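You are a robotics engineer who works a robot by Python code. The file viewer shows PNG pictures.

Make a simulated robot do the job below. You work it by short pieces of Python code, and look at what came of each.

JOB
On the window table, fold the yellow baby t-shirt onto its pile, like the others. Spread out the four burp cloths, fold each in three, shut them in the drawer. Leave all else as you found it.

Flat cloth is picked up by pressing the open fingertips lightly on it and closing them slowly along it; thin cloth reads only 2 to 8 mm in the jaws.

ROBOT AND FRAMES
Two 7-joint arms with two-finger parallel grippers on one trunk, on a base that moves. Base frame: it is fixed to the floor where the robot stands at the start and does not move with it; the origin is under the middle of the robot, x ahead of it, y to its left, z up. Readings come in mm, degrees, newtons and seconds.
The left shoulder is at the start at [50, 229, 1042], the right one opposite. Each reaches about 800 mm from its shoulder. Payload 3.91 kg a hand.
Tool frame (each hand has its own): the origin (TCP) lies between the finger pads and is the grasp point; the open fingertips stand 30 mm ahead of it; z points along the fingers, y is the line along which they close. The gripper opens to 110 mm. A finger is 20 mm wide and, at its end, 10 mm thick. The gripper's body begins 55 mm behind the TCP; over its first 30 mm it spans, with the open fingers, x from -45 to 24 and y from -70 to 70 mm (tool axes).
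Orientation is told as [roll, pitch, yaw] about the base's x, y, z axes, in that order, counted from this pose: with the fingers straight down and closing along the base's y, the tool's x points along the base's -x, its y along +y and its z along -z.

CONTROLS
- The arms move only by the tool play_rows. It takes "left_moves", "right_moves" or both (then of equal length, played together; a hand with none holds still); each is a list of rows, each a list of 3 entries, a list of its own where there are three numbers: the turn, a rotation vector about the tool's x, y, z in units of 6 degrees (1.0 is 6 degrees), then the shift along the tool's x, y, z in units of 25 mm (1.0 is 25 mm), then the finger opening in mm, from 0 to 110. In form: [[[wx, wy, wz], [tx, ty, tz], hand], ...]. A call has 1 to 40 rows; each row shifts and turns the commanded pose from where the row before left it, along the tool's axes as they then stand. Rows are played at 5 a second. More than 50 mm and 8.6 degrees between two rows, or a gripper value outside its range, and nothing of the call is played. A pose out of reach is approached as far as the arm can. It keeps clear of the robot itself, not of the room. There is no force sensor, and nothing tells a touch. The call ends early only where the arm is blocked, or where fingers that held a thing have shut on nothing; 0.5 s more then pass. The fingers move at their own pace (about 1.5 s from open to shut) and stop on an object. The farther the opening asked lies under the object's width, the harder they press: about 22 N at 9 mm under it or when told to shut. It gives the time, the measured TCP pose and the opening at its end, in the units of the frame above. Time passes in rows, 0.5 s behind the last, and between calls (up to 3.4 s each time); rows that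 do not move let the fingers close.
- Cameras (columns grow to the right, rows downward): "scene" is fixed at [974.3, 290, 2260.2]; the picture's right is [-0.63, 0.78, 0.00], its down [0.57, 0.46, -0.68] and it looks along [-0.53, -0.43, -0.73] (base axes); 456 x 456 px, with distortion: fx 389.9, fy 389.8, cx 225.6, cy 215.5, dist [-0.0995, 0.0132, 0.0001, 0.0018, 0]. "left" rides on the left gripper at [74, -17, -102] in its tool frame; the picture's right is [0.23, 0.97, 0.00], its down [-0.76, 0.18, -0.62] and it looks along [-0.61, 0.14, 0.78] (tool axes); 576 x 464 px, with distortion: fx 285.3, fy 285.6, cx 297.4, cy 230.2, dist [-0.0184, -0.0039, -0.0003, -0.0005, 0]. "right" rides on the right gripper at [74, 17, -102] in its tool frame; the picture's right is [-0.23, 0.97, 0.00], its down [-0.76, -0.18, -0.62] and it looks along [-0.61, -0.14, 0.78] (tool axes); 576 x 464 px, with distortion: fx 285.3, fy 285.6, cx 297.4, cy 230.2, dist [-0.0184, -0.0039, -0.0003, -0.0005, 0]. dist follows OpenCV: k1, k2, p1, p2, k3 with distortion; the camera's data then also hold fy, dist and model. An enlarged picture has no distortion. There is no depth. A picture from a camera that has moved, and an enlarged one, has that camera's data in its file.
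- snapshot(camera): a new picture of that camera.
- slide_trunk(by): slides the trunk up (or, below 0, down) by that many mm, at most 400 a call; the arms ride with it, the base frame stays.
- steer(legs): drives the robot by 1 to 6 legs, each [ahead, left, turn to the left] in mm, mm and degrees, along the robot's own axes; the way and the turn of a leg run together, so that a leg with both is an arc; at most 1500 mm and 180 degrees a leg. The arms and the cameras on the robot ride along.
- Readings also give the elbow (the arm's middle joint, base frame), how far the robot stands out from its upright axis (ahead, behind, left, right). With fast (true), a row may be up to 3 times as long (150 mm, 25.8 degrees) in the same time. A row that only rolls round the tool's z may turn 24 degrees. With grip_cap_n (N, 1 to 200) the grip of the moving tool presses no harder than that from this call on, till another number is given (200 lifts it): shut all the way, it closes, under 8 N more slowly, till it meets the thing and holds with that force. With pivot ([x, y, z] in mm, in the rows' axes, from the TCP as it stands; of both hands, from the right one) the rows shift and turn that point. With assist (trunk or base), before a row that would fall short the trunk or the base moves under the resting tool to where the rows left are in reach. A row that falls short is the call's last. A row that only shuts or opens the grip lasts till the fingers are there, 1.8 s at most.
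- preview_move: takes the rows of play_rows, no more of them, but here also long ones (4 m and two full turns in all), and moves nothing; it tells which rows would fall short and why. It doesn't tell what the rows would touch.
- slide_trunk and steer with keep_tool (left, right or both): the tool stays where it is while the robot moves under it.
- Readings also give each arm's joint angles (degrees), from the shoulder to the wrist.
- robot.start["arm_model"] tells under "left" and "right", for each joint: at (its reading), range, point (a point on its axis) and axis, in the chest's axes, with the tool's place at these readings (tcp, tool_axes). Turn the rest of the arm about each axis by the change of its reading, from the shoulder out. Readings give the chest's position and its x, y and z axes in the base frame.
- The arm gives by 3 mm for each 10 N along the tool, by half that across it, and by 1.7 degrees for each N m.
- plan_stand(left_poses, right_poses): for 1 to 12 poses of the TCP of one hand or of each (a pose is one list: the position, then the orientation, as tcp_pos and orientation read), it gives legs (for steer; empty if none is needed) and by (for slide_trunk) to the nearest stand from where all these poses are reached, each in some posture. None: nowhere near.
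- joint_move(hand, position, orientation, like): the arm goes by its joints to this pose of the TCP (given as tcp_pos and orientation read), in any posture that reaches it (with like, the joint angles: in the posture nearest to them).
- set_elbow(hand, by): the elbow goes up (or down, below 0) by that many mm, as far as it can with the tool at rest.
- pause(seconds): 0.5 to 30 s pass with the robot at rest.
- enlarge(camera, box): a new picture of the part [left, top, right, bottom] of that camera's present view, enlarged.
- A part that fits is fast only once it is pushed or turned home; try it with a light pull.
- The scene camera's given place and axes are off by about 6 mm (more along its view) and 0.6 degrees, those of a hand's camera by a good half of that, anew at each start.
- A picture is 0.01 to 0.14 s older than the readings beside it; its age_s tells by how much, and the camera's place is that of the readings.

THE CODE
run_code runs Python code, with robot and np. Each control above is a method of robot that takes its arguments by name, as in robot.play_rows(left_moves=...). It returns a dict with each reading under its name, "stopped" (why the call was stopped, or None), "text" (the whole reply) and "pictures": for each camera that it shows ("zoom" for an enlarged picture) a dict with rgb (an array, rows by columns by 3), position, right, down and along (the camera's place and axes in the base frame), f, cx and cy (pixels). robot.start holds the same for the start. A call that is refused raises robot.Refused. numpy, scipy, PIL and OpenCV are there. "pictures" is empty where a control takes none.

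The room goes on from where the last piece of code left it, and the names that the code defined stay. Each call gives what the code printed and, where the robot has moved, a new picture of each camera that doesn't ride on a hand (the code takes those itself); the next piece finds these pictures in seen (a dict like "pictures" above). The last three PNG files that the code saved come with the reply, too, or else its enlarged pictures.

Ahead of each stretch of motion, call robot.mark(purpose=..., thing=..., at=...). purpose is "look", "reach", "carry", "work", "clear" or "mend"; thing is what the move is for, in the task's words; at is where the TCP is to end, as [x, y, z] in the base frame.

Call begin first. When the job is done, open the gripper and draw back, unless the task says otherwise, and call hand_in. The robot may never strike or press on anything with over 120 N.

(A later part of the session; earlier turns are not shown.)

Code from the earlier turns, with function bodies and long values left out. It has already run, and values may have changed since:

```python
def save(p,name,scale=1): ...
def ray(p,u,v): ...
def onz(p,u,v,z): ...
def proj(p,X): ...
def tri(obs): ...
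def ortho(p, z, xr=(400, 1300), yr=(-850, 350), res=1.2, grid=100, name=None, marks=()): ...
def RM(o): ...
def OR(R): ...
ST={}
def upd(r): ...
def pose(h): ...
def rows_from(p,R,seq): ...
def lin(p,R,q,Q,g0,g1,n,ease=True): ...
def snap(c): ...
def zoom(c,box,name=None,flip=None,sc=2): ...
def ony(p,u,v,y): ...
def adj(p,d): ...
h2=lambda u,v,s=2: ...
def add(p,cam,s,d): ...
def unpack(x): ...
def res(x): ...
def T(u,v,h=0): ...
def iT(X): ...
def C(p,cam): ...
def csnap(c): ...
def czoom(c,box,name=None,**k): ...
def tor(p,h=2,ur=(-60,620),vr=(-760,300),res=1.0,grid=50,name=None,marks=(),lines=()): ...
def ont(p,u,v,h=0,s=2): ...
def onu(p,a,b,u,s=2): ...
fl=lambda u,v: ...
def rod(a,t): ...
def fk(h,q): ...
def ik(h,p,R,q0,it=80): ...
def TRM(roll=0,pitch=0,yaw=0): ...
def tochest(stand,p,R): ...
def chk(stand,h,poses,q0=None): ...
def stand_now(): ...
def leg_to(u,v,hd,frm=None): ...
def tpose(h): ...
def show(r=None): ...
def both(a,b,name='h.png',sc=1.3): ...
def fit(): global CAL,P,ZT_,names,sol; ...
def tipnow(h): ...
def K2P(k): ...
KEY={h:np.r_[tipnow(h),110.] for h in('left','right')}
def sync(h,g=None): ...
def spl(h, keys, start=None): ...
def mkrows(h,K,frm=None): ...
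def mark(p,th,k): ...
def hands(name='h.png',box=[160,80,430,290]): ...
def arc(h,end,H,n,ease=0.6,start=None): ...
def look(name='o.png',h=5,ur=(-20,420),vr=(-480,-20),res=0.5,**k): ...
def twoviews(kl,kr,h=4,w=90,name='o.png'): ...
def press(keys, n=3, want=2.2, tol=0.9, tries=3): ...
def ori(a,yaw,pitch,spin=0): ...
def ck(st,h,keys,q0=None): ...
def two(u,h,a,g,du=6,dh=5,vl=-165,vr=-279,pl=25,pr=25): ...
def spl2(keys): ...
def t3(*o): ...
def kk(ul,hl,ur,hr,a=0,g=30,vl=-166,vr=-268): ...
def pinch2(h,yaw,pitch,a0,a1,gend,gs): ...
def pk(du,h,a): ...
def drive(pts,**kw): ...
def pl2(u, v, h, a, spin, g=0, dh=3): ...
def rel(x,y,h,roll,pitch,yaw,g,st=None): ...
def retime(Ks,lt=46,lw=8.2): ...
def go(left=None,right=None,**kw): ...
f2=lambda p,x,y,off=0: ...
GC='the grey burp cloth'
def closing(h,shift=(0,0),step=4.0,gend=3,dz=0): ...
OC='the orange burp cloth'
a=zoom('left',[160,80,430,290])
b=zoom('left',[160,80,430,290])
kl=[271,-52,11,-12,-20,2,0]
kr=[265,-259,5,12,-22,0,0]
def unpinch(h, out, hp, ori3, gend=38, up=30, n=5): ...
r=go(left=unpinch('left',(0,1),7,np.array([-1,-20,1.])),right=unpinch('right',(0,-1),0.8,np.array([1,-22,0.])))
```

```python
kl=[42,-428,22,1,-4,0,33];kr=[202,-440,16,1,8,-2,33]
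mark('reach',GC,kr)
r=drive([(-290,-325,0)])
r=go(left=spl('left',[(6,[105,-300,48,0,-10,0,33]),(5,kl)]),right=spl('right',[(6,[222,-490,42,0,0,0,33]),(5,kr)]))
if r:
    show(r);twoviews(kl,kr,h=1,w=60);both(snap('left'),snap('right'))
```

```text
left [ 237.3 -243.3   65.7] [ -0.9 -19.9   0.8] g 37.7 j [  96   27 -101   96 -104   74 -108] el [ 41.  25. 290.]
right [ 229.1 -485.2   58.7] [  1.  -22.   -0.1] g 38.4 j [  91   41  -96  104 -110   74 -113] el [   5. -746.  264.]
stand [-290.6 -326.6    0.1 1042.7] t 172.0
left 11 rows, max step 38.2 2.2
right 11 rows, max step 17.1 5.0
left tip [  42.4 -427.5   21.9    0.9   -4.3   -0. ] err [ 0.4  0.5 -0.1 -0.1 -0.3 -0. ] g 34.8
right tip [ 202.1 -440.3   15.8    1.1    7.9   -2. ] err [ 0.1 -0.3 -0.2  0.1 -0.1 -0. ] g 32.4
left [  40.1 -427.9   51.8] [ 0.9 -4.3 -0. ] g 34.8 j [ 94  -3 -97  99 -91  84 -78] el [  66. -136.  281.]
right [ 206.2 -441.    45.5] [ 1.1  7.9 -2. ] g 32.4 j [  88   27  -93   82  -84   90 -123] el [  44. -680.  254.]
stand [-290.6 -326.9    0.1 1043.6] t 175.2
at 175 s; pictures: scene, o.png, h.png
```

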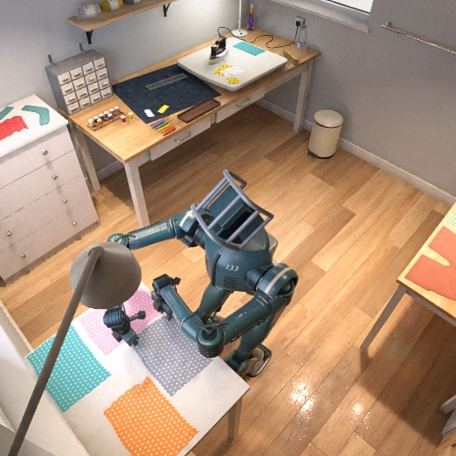

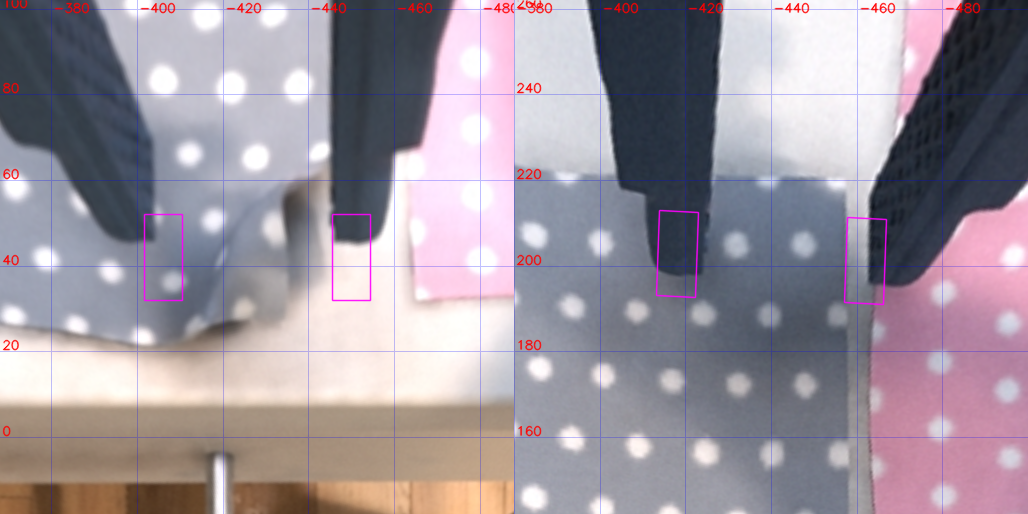

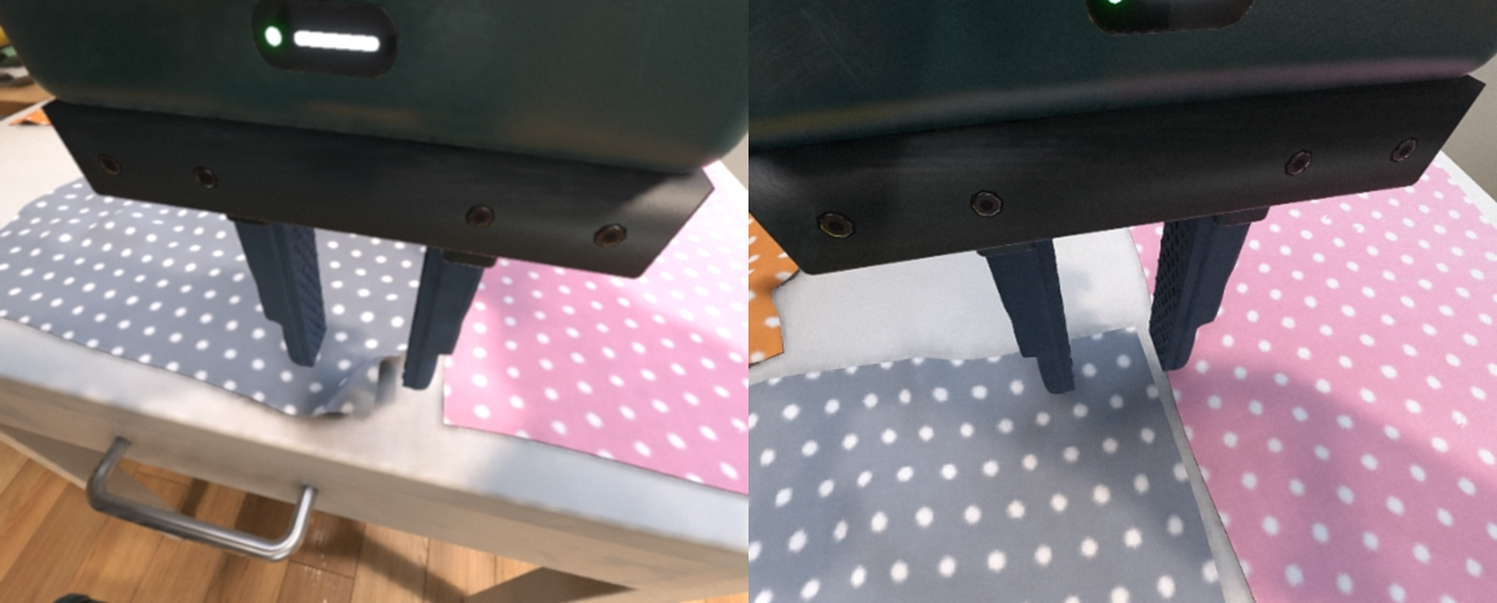

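```python
KEY['left'][6]=35
kl=[42,-420,1,1.5,-4,0,35];kr=[204,-433.5,-2.6,0,8,-1,33]
mark('reach',GC,kr)
press(dict(left=kl,right=kr),n=3,want=2.0)
a1,b1=hands('h2.png')
mark('work',GC,[204,-418.5,-2.6,0,8,-1,0])
r=go(left=closing('left',(0,16),step=4.5),right=closing('right',(0,15)),quiet=True)
hands();
```

```text
left tip [  41.8 -419.9    2.6    1.2   -4.    -0. ] err [-0.2  0.1  1.6 -0.3  0.  -0. ] g 34.6
right tip [ 204.3 -434.2   -0.5    0.1    8.1   -0.8] err [ 0.3 -0.7  2.1  0.1  0.1  0.2] g 32.4
left tip [  42.5 -404.1    2.6    1.4   -4.    -0.1] err [ 0.5 -0.1  1.6 -0.1  0.  -0.1] g 2.6
right tip [ 203.9 -418.7   -0.2    0.2    7.9   -1. ] err [-0.1 -0.2  2.4  0.2 -0.1 -0. ] g 2.4
at 179 s; pictures: scene, h2.png, h.png
```

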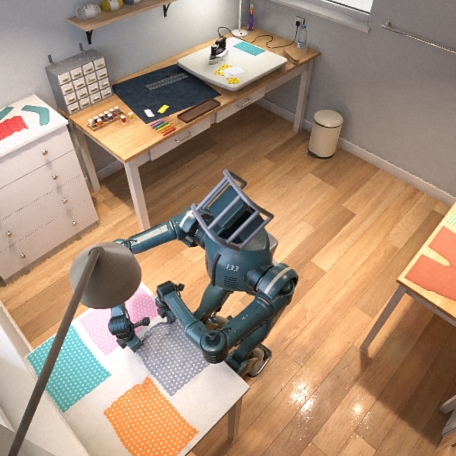

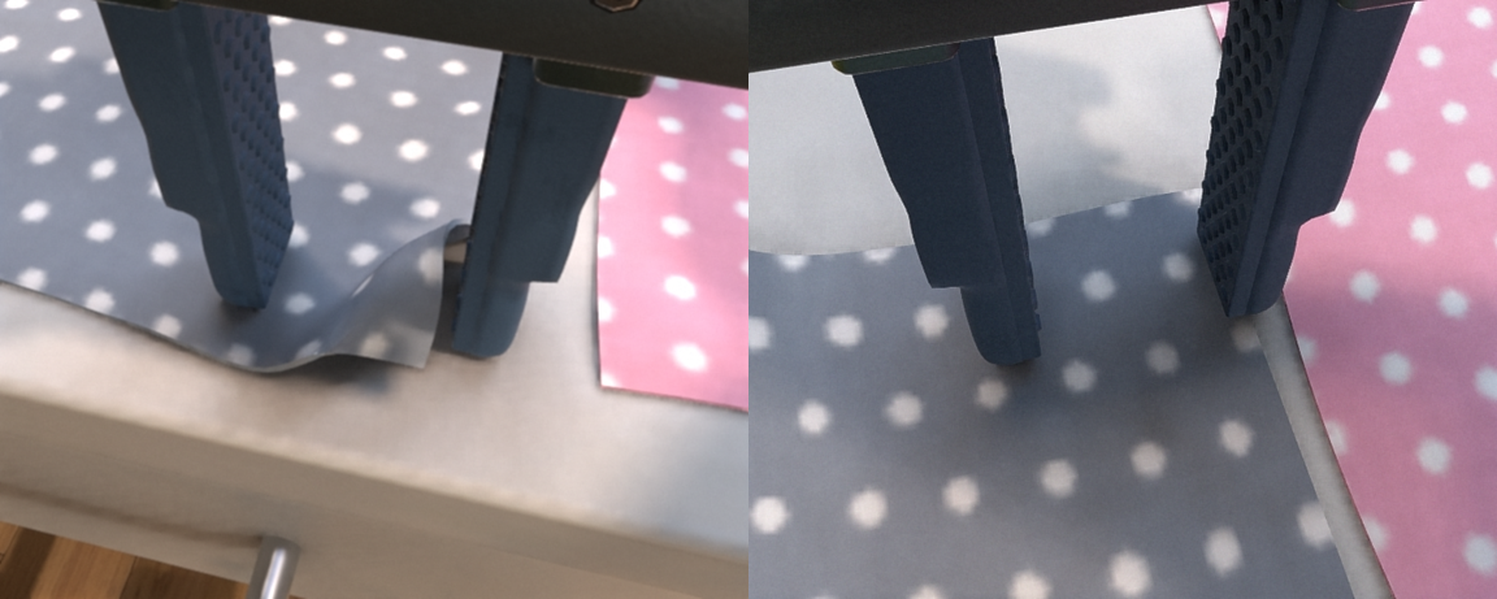

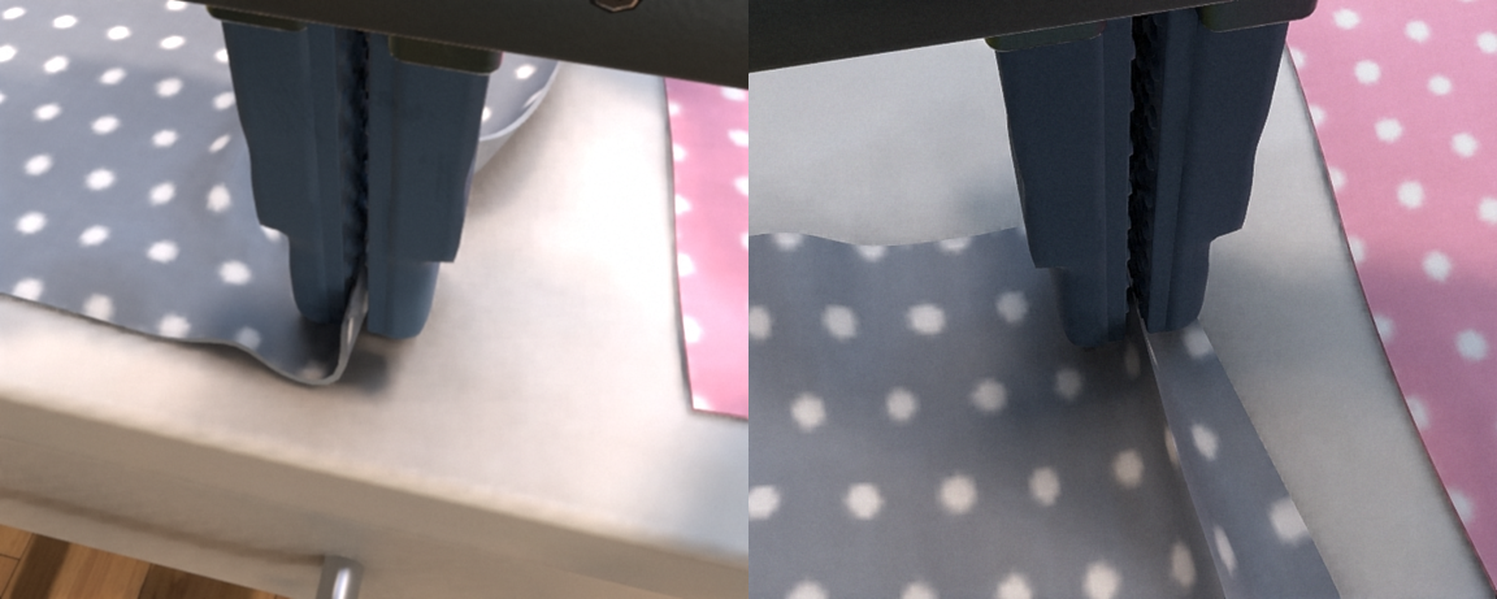

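```python
el=[42,-364,17,-32,-4,0,0];er=[204,-372,13,-32,8,-1,0]
mark('work',GC,er)
r=go(left=spl('left',[(2,[42,-408,28,0,-4,0,0]),(3,[42,-434,34,0,-4,0,0]),(4,[42,-398,48,-14,-4,0,0]),(3,[42,-372,32,-26,-4,0,0]),(2,el)]),
     right=spl('right',[(2,[204,-422,24,0,8,-1,0]),(3,[204,-448,30,0,8,-1,0]),(4,[204,-408,46,-14,8,-1,0]),(3,[204,-380,29,-26,8,-1,0]),(2,er)]))
if r: ZS=look(h=2,ur=(-20,300),vr=(-520,-140),res=0.42);hands();show(r)
```

```text
left 14 rows, max step 14.7 4.6
right 14 rows, max step 16.1 4.6
left tip [  41.7 -363.4   16.3  -31.8   -4.2    0.1] err [-0.3  0.6 -0.7  0.2 -0.2  0.1] g 2.4
right tip [ 203.9 -373.    13.8  -31.9    7.7   -0.7] err [-0.1 -1.   0.8  0.1 -0.3  0.3] g 2.4
left [  39.9 -347.6   41.7] [-31.8  -4.2   0.1] g 2.4 j [  81   33  -93  126 -107   56  -86] el [ 26.  53. 219.]
right [ 207.5 -357.2   39. ] [-31.9   7.7  -0.7] g 2.4 j [  92   -8 -110   54  -86  107 -123] el [  63. -497.  269.]
stand [-290.6 -326.9    0.1 1042.7] t 182.2
at 182 s; pictures: scene, o.png, h.png
```

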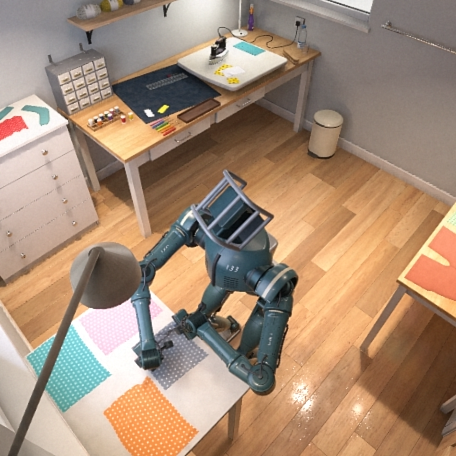

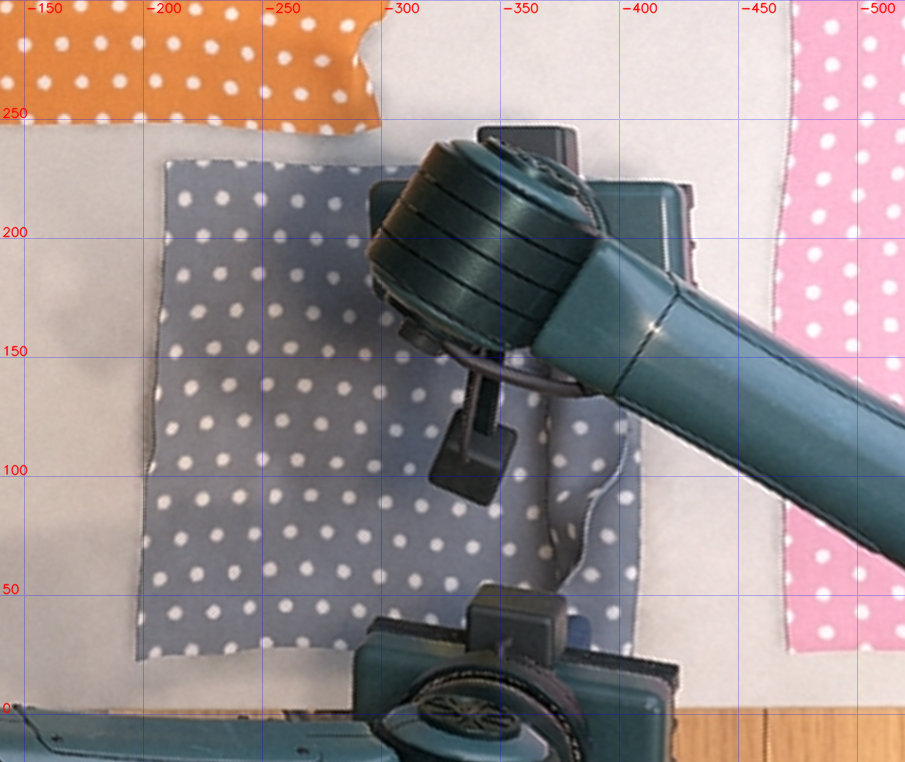

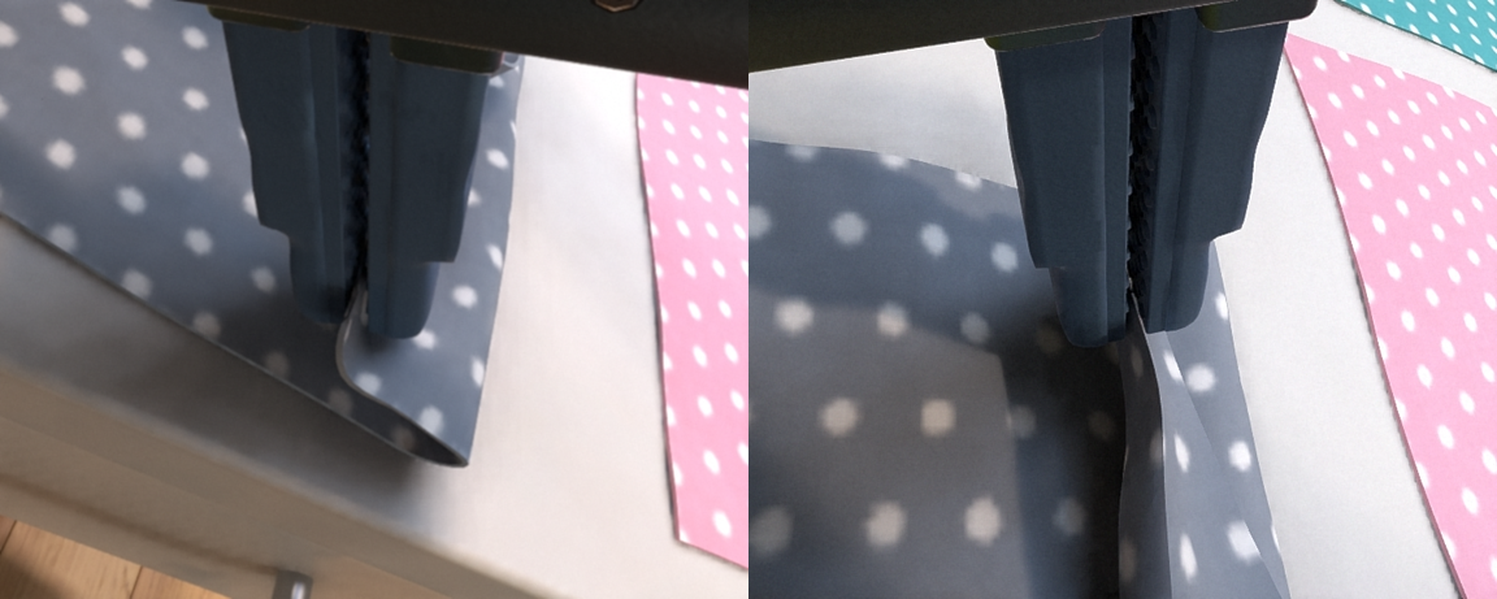

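```python
def release(h,d,hs,o_end,pull=0,sweep=46,g=24,up=26):
    # d: unit direction of the fold's travel; pull on, open, stroke the lip flat with the trailing finger, rise
    k=KEY[h].copy();d=np.array(d,float);o0=k[3:6].copy();o1=np.array(o_end,float);keys=[];gs=[]
    P=lambda s,hh,o:np.r_[k[:2]+d*s,hh,o,0]
    if abs(pull)>1: n=max(1,int(round(abs(pull)/9)));keys.append((n,P(pull,k[2],o0)));gs+=[0]*n
    keys+=[(4,P(pull+14,hs+3.5,o0*0.35+o1*0.65)),(5,P(pull+14+sweep,hs,o1)),(2,P(pull+22+sweep,hs+up,o1))]
    gs+=[14,19,g,g]+[g]*5+[g+9,g+9]
    K=spl(h,keys);K[:,6]=gs;return K
mark('work',GC,[204,-280,30,0,8,-1,33])
r=go(left=release('left',(0,1),7.5,(-4,-4,0),pull=24),right=release('right',(0,1),4.8,(-4,8,-1),pull=24))
if r: ZS=look(h=2,ur=(-20,300),vr=(-520,-140),res=0.42);both(snap('left'),snap('right'))
```

```text
left 14 rows, max step 14.0 6.1
right 14 rows, max step 14.0 6.1
left tip [  42.2 -271.5   33.2   -4.3   -4.    -0.1] err [ 0.2  0.5 -0.3 -0.3  0.  -0.1] g 32.6
right tip [ 204.2 -280.5   31.6   -4.1    7.9   -0.7] err [ 0.2 -0.5  0.8 -0.1 -0.1  0.3] g 32.6
at 185 s; pictures: scene, o.png, h.png
```

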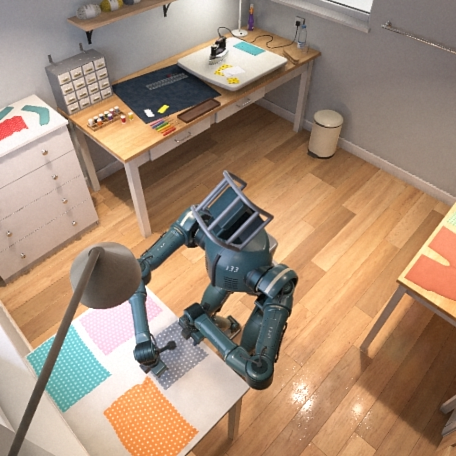

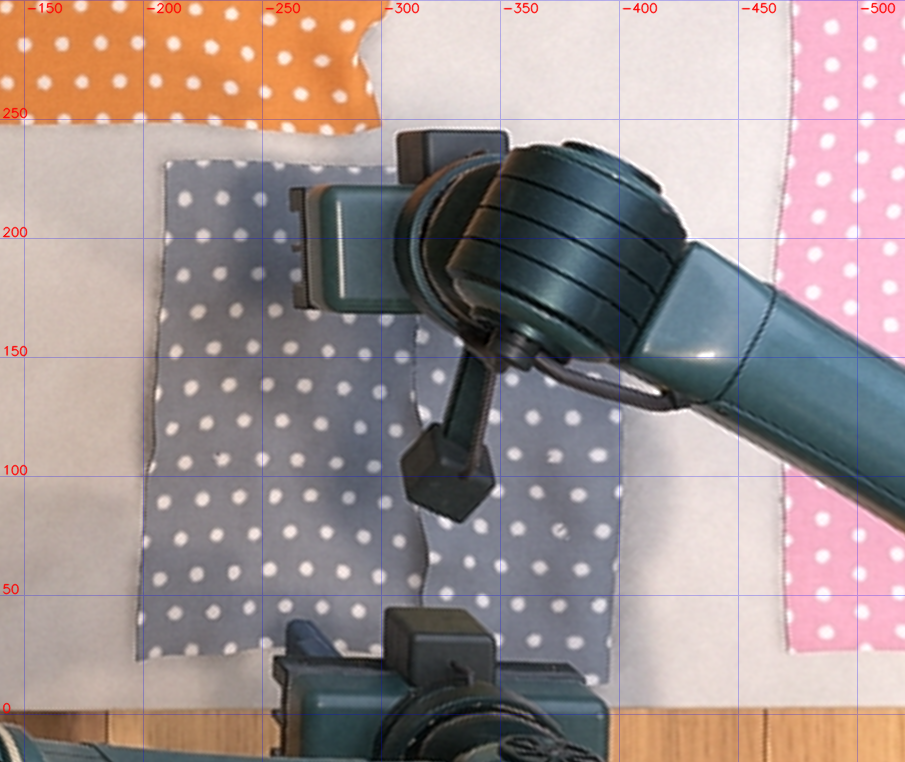

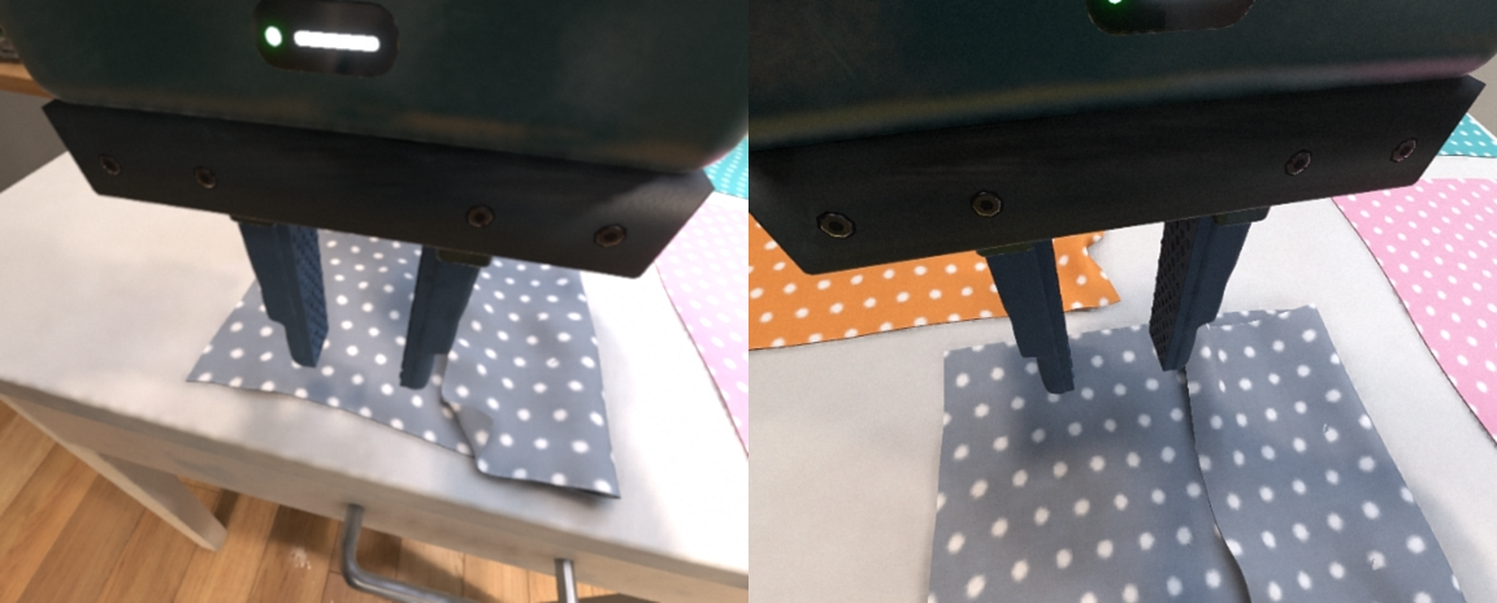

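```python
kl=[44,-214.5,1,0,-4,-2,33];kr=[214,-230,-2.6,0,8,-3,33]
mark('reach',GC,kr)
up=lambda k,d:[k[0],k[1],k[2]+d]+list(k[3:])
r=go(left=spl('left',[(4,up(kl,16))]),right=spl('right',[(4,up(kr,16))]))
twoviews(kl,kr,h=1,w=60)
```

```text
left 4 rows, max step 17.2 1.3
right 4 rows, max step 15.4 1.4
left tip [  43.8 -214.4   16.9    0.2   -3.9   -2.1] err [-0.2  0.1 -0.1  0.2  0.1 -0.1] g 32.6
right tip [ 213.4 -231.2   13.9    0.     8.1   -3. ] err [-0.6 -1.2  0.5  0.   0.1 -0. ] g 32.6
at 187 s; pictures: scene, o.png
```

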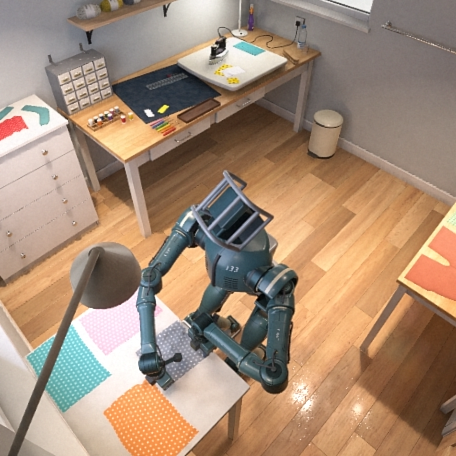

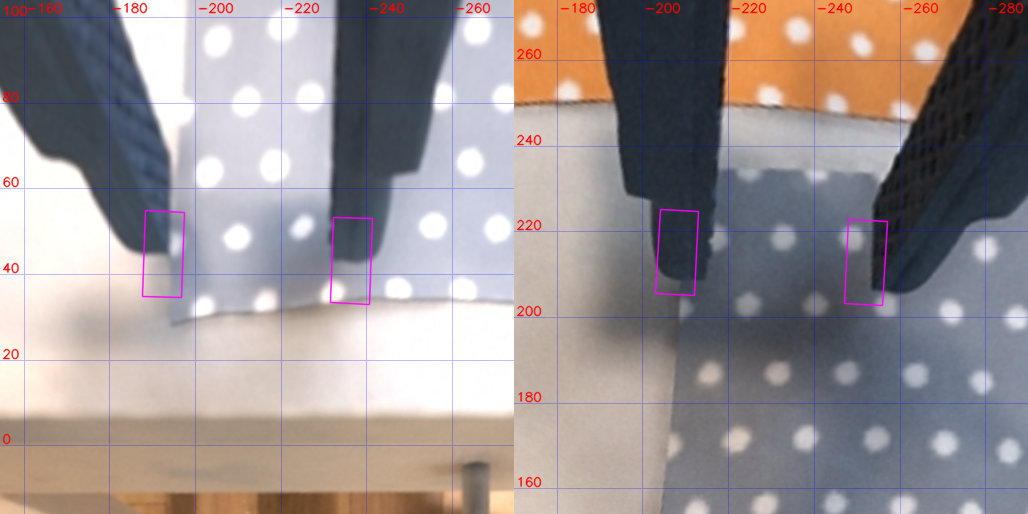

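```python
kl=[46,-215.5,1,0,-4,-2,33];kr=[216,-231,-2.6,0,8,-3,33]
press(dict(left=kl,right=kr),n=2,want=2.0)
mark('work',GC,[206,-370,15,32,8,-3,0])
r=go(left=closing('left',(-0.5,-15)),right=closing('right',(-0.8,-15)),quiet=True)
held=lambda *hs:all(ST[h+'_grip_width']>1.2 for h in hs)
if held('left','right'):
    el=[37,-356,19,32,-4,-2,0];er=[207,-370,15,32,8,-3,0]
    r=go(left=arc('left',el,60,11),right=arc('right',er,57,11))
ZS=look(h=2,ur=(-20,300),vr=(-520,-140),res=0.42);both(snap('left'),snap('right'))
```

```text
left tip [  45.9 -215.8    3.1    0.1   -4.    -2.1] err [-0.1 -0.3  2.1  0.1  0.  -0.1] g 32.6
right tip [ 216.3 -231.9   -0.3   -0.     7.9   -3. ] err [ 0.3 -0.9  2.3  0.  -0.1 -0. ] g 32.6
left tip [  46.  -231.2    3.    -0.1   -3.9   -2.2] err [ 0.5 -0.7  2.  -0.1  0.1 -0.2] g 2.4
right tip [ 215.6 -247.    -0.3   -0.1    7.8   -2.9] err [ 0.4 -1.   2.3 -0.1 -0.2  0.1] g 2.4
left 11 rows, max step 25.1 3.8
right 11 rows, max step 24.8 3.8
left tip [  37.1 -355.9   19.    31.8   -4.3   -2.1] err [ 0.1  0.1 -0.  -0.2 -0.3 -0.1] g 2.4
right tip [ 207.4 -371.2   15.5   32.1    8.1   -2.7] err [ 0.4 -1.2  0.5  0.1  0.1  0.3] g 2.4
at 193 s; pictures: scene, o.png, h.png
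```

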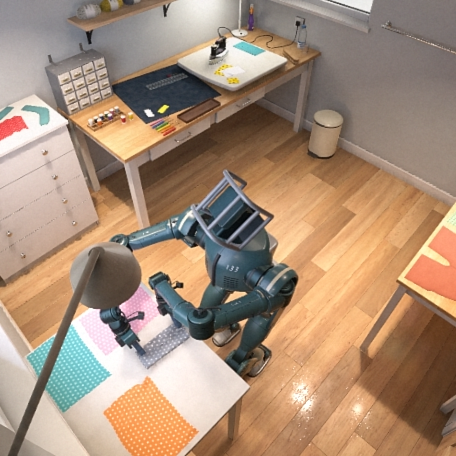

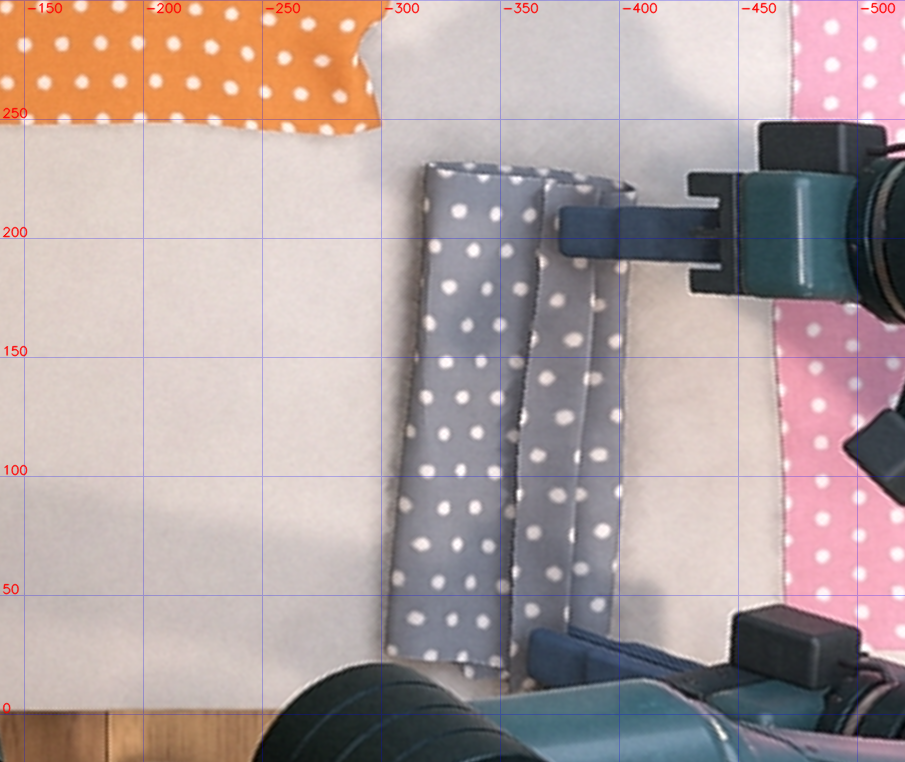

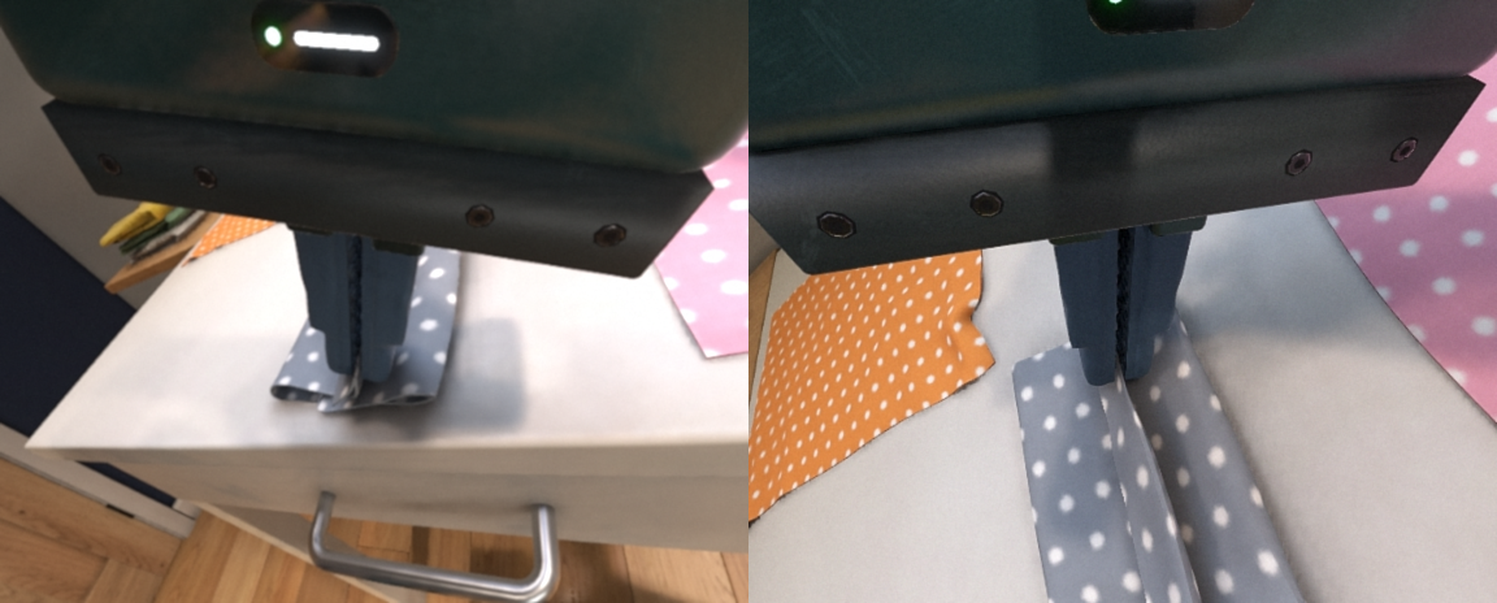

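```python
mark('work',GC,[207,-425,33,4,8,-3,33])
Kl=release('left',(0,-1),9.5,(4,-4,-2),pull=-3,sweep=42);Kr=release('right',(0,-1),6.8,(4,8,-3),pull=-12,sweep=46)
r=go(left=Kl,right=Kr)
if r: ZS=look(h=4,ur=(-20,300),vr=(-520,-140),res=0.42);both(snap('left'),snap('right'))
```

```text
left 12 rows, max step 14.0 6.1
right 12 rows, max step 14.0 6.1
left tip [  37.3 -417.1   35.1    4.    -4.1   -2. ] err [ 0.3 -0.1 -0.4  0.  -0.1 -0. ] g 32.6
right tip [ 207.1 -427.6   33.2    4.     7.9   -2.8] err [ 0.1 -1.6  0.4  0.  -0.1  0.2] g 32.6
at 196 s; pictures: scene, o.png, h.png
```

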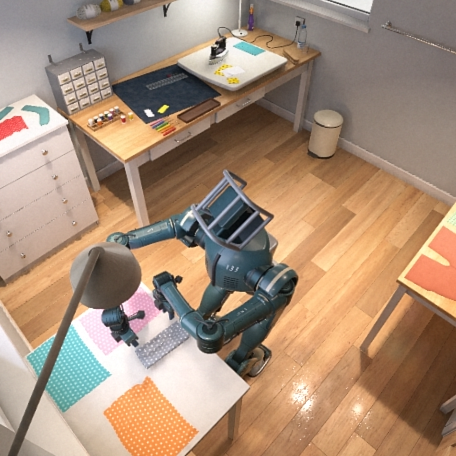

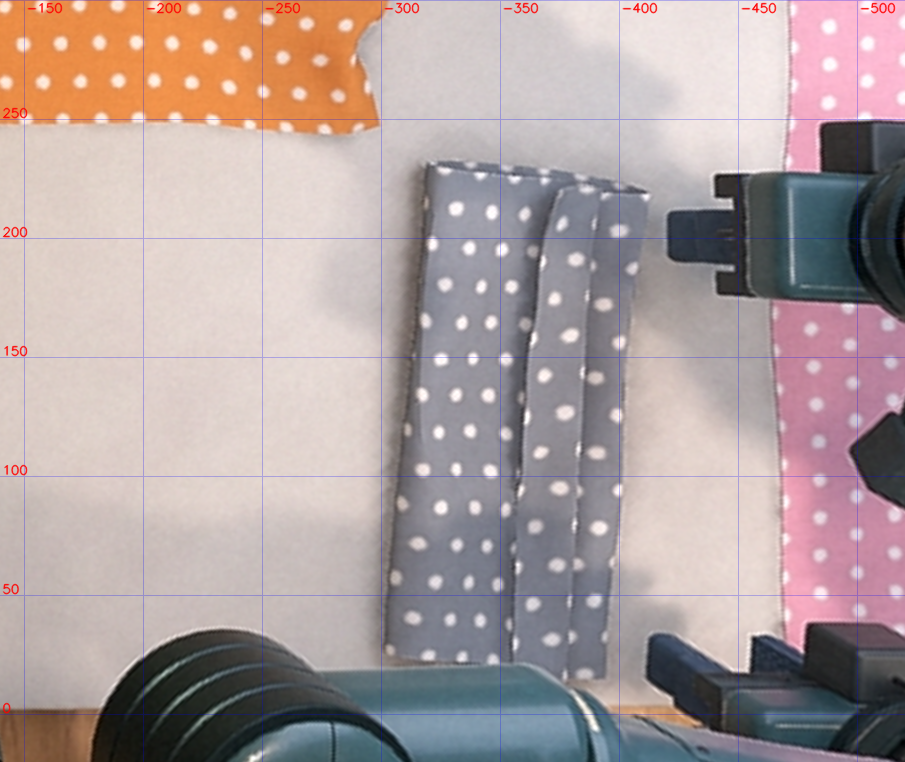

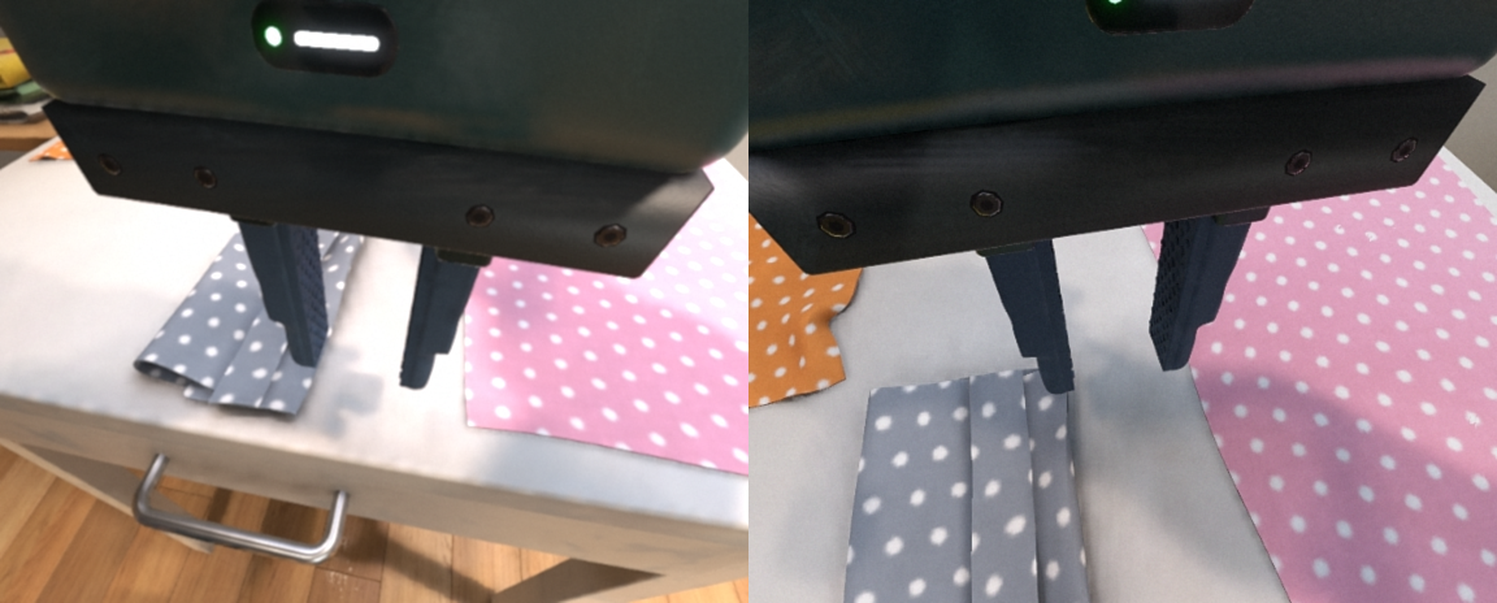

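```python
a=zoom('left',[320,110,490,230],'a.png');b=zoom('right',[300,60,520,220],'b.png');Sa=czoom('scene',[125,305,210,380],'c.png')
```

```text
at 196 s; pictures: a.png, b.png, c.png
```

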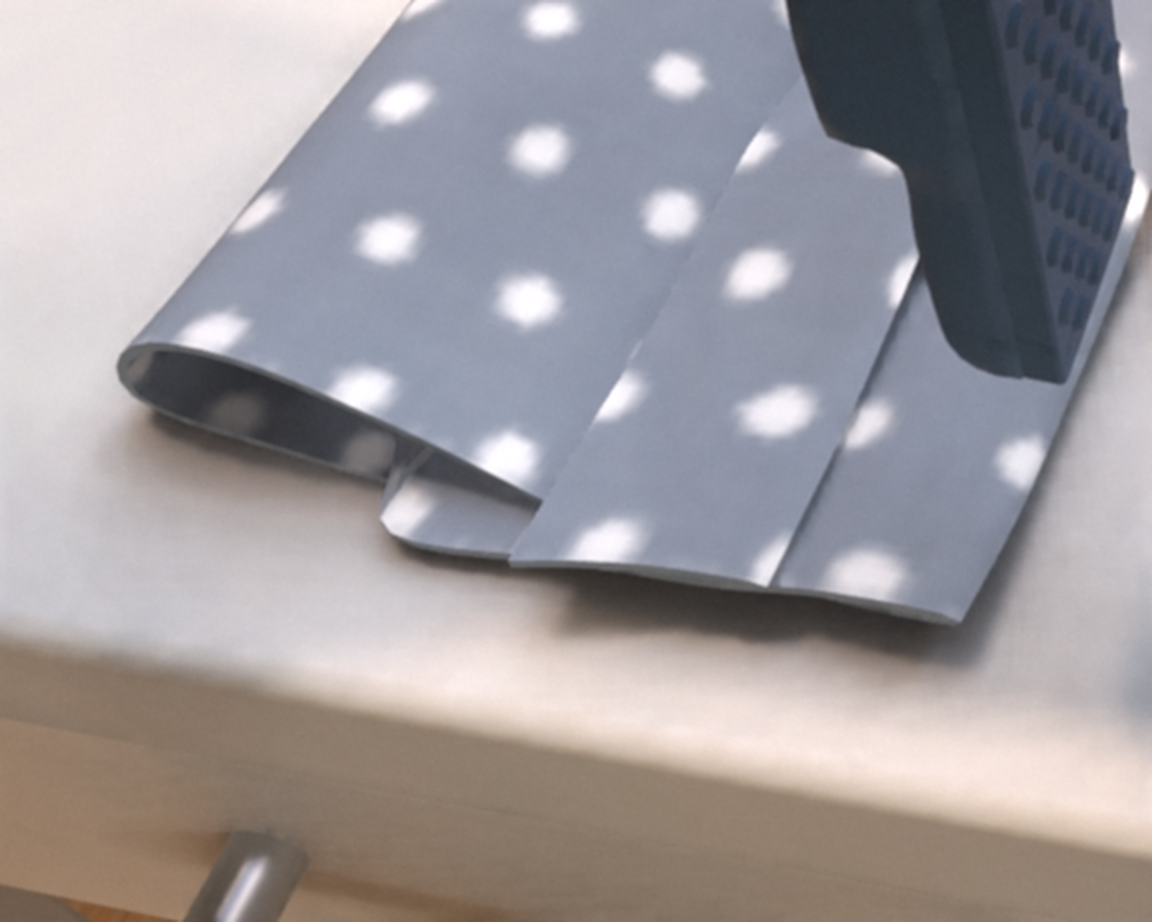

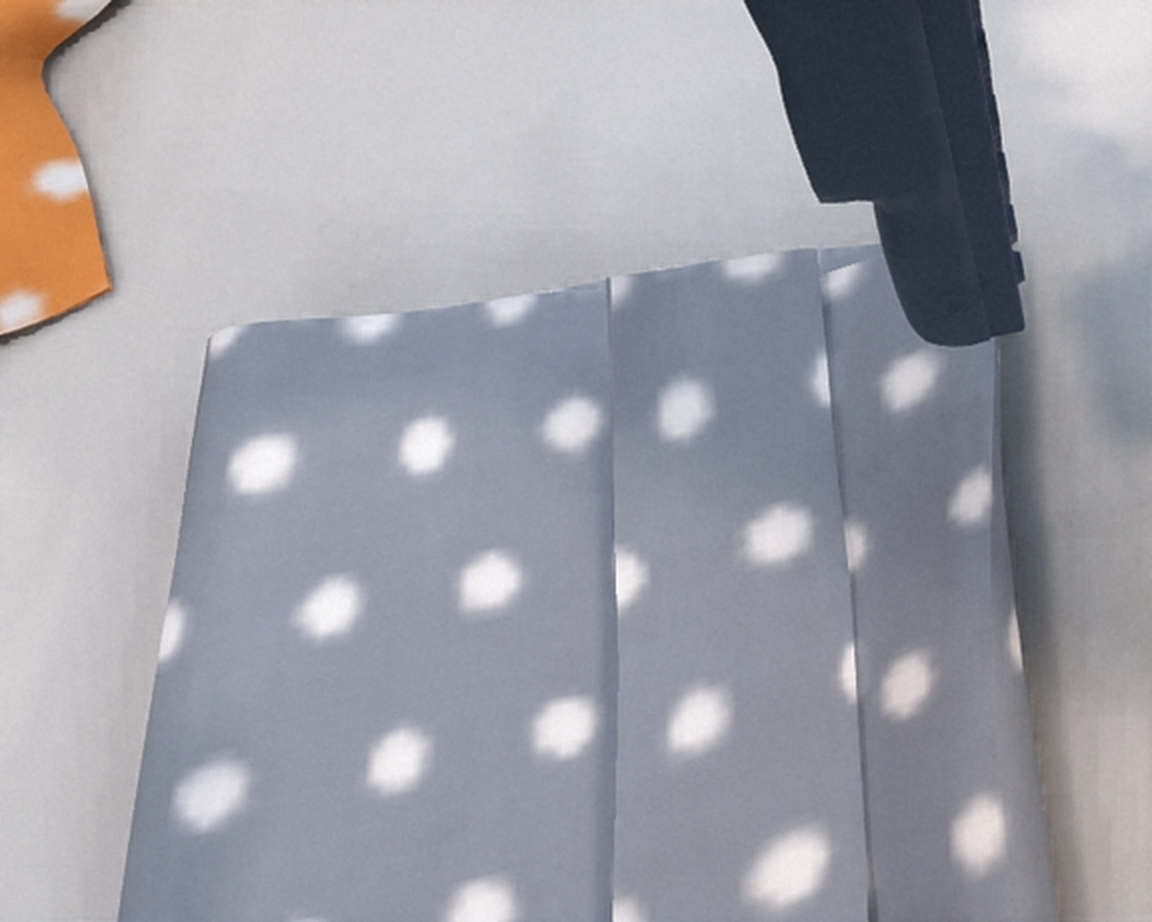

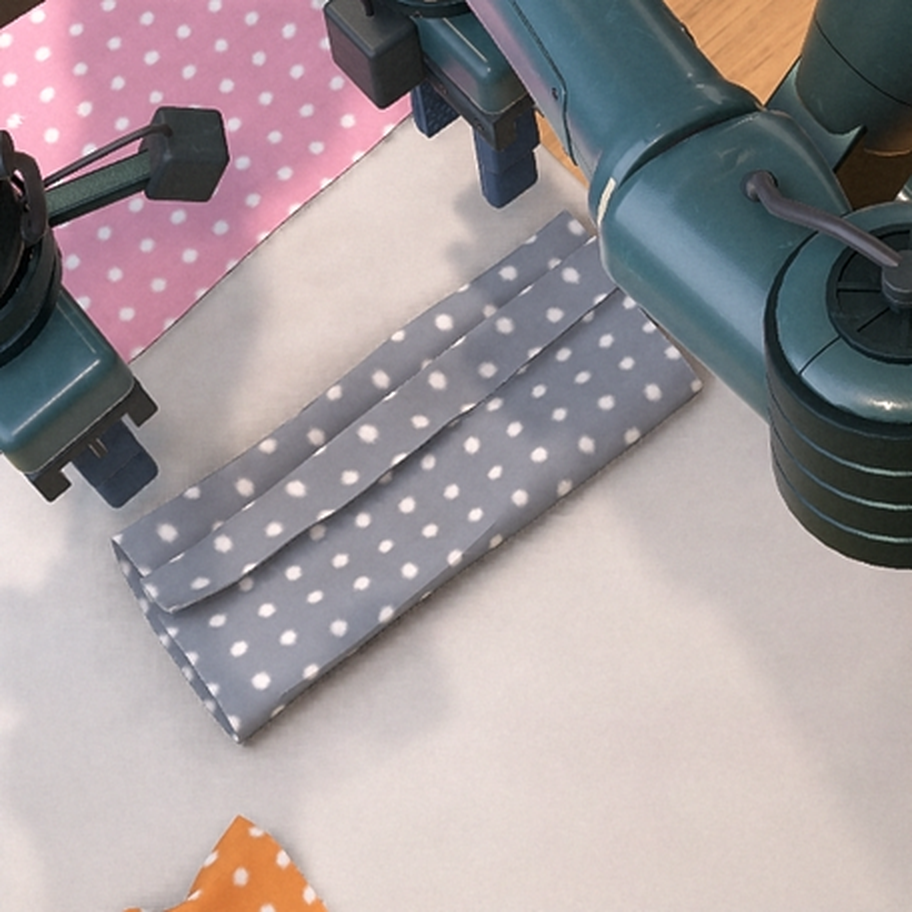

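```python
kl=[72,-348,4.8,-3,-9,-4,13];kr=[178,-361,1.2,-3,13,-4,13]
mark('mend',GC,kr)
go(left=spl('left',[(4,up(kl,22))]),right=spl('right',[(4,up(kr,22))]),quiet=True)
twoviews(kl,kr,h=8,w=50)
press(dict(left=kl,right=kr),n=3,want=2.2)
def spread(h,g1,out,roll1,n=9):
    k=KEY[h].copy();gs=[k[6]]+list(np.linspace(k[6],g1,n+1)[1:])+[g1];K=[]
    for i,g in enumerate(gs):
        gn=gs[min(i+1,len(gs)-1)];s=(gn-k[6])/(g1-k[6]);q=k.copy();q[:2]+=np.array(out)*(gn-k[6])/2;q[3]+=(roll1-k[3])*s;q[2]-=0.7*s;q[6]=g;K.append(q)
    for d in(8,26): q=K[len(gs)-1].copy();q[2]+=d;K.append(q)
    return np.array(K)
r=go(left=spread('left',62,(-0.07,-1),0),right=spread('right',62,(-0.07,-1),0))
ZS=look('o2.png',h=4,ur=(-20,300),vr=(-520,-140),res=0.42);both(snap('left'),snap('right'))
```

```text
left tip [  72.7 -348.2   26.5   -2.8   -8.8   -4. ] err [ 0.7 -0.2 -0.3  0.2  0.2 -0. ] g 12.5
right tip [ 178.3 -362.2   23.3   -3.2   13.    -4.1] err [ 0.3 -1.2  0.1 -0.2  0.  -0.1] g 12.5
left tip [  72.8 -348.     5.6   -3.    -9.1   -3.9] err [ 0.8 -0.   0.8  0.  -0.1  0.1] g 12.5
right tip [ 178.  -361.8    2.3   -3.    12.9   -4. ] err [ 0.  -0.8  1.1  0.  -0.1 -0. ] g 12.7
left tip [  72.7 -348.     5.4   -3.    -9.2   -4. ] err [ 0.7 -0.   2.   0.  -0.2 -0. ] g 12.7
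right tip [ 178.3 -362.     2.    -3.    12.9   -4. ] err [ 0.3 -1.   1.9  0.  -0.1 -0. ] g 12.7
left 13 rows, max step 18.0 0.3
right 13 rows, max step 18.0 0.3
left tip [  71.  -372.6   28.4    0.1   -8.9   -4.3] err [ 0.7 -0.1 -0.4  0.1  0.1 -0.3] g 62.4
right tip [ 176.7 -386.4   25.2   -0.3   12.9   -4.1] err [ 0.5 -0.9 -0.2 -0.3 -0.1 -0.1] g 61.9
at 202 s; pictures: scene, o.png, o2.png, h.png
```

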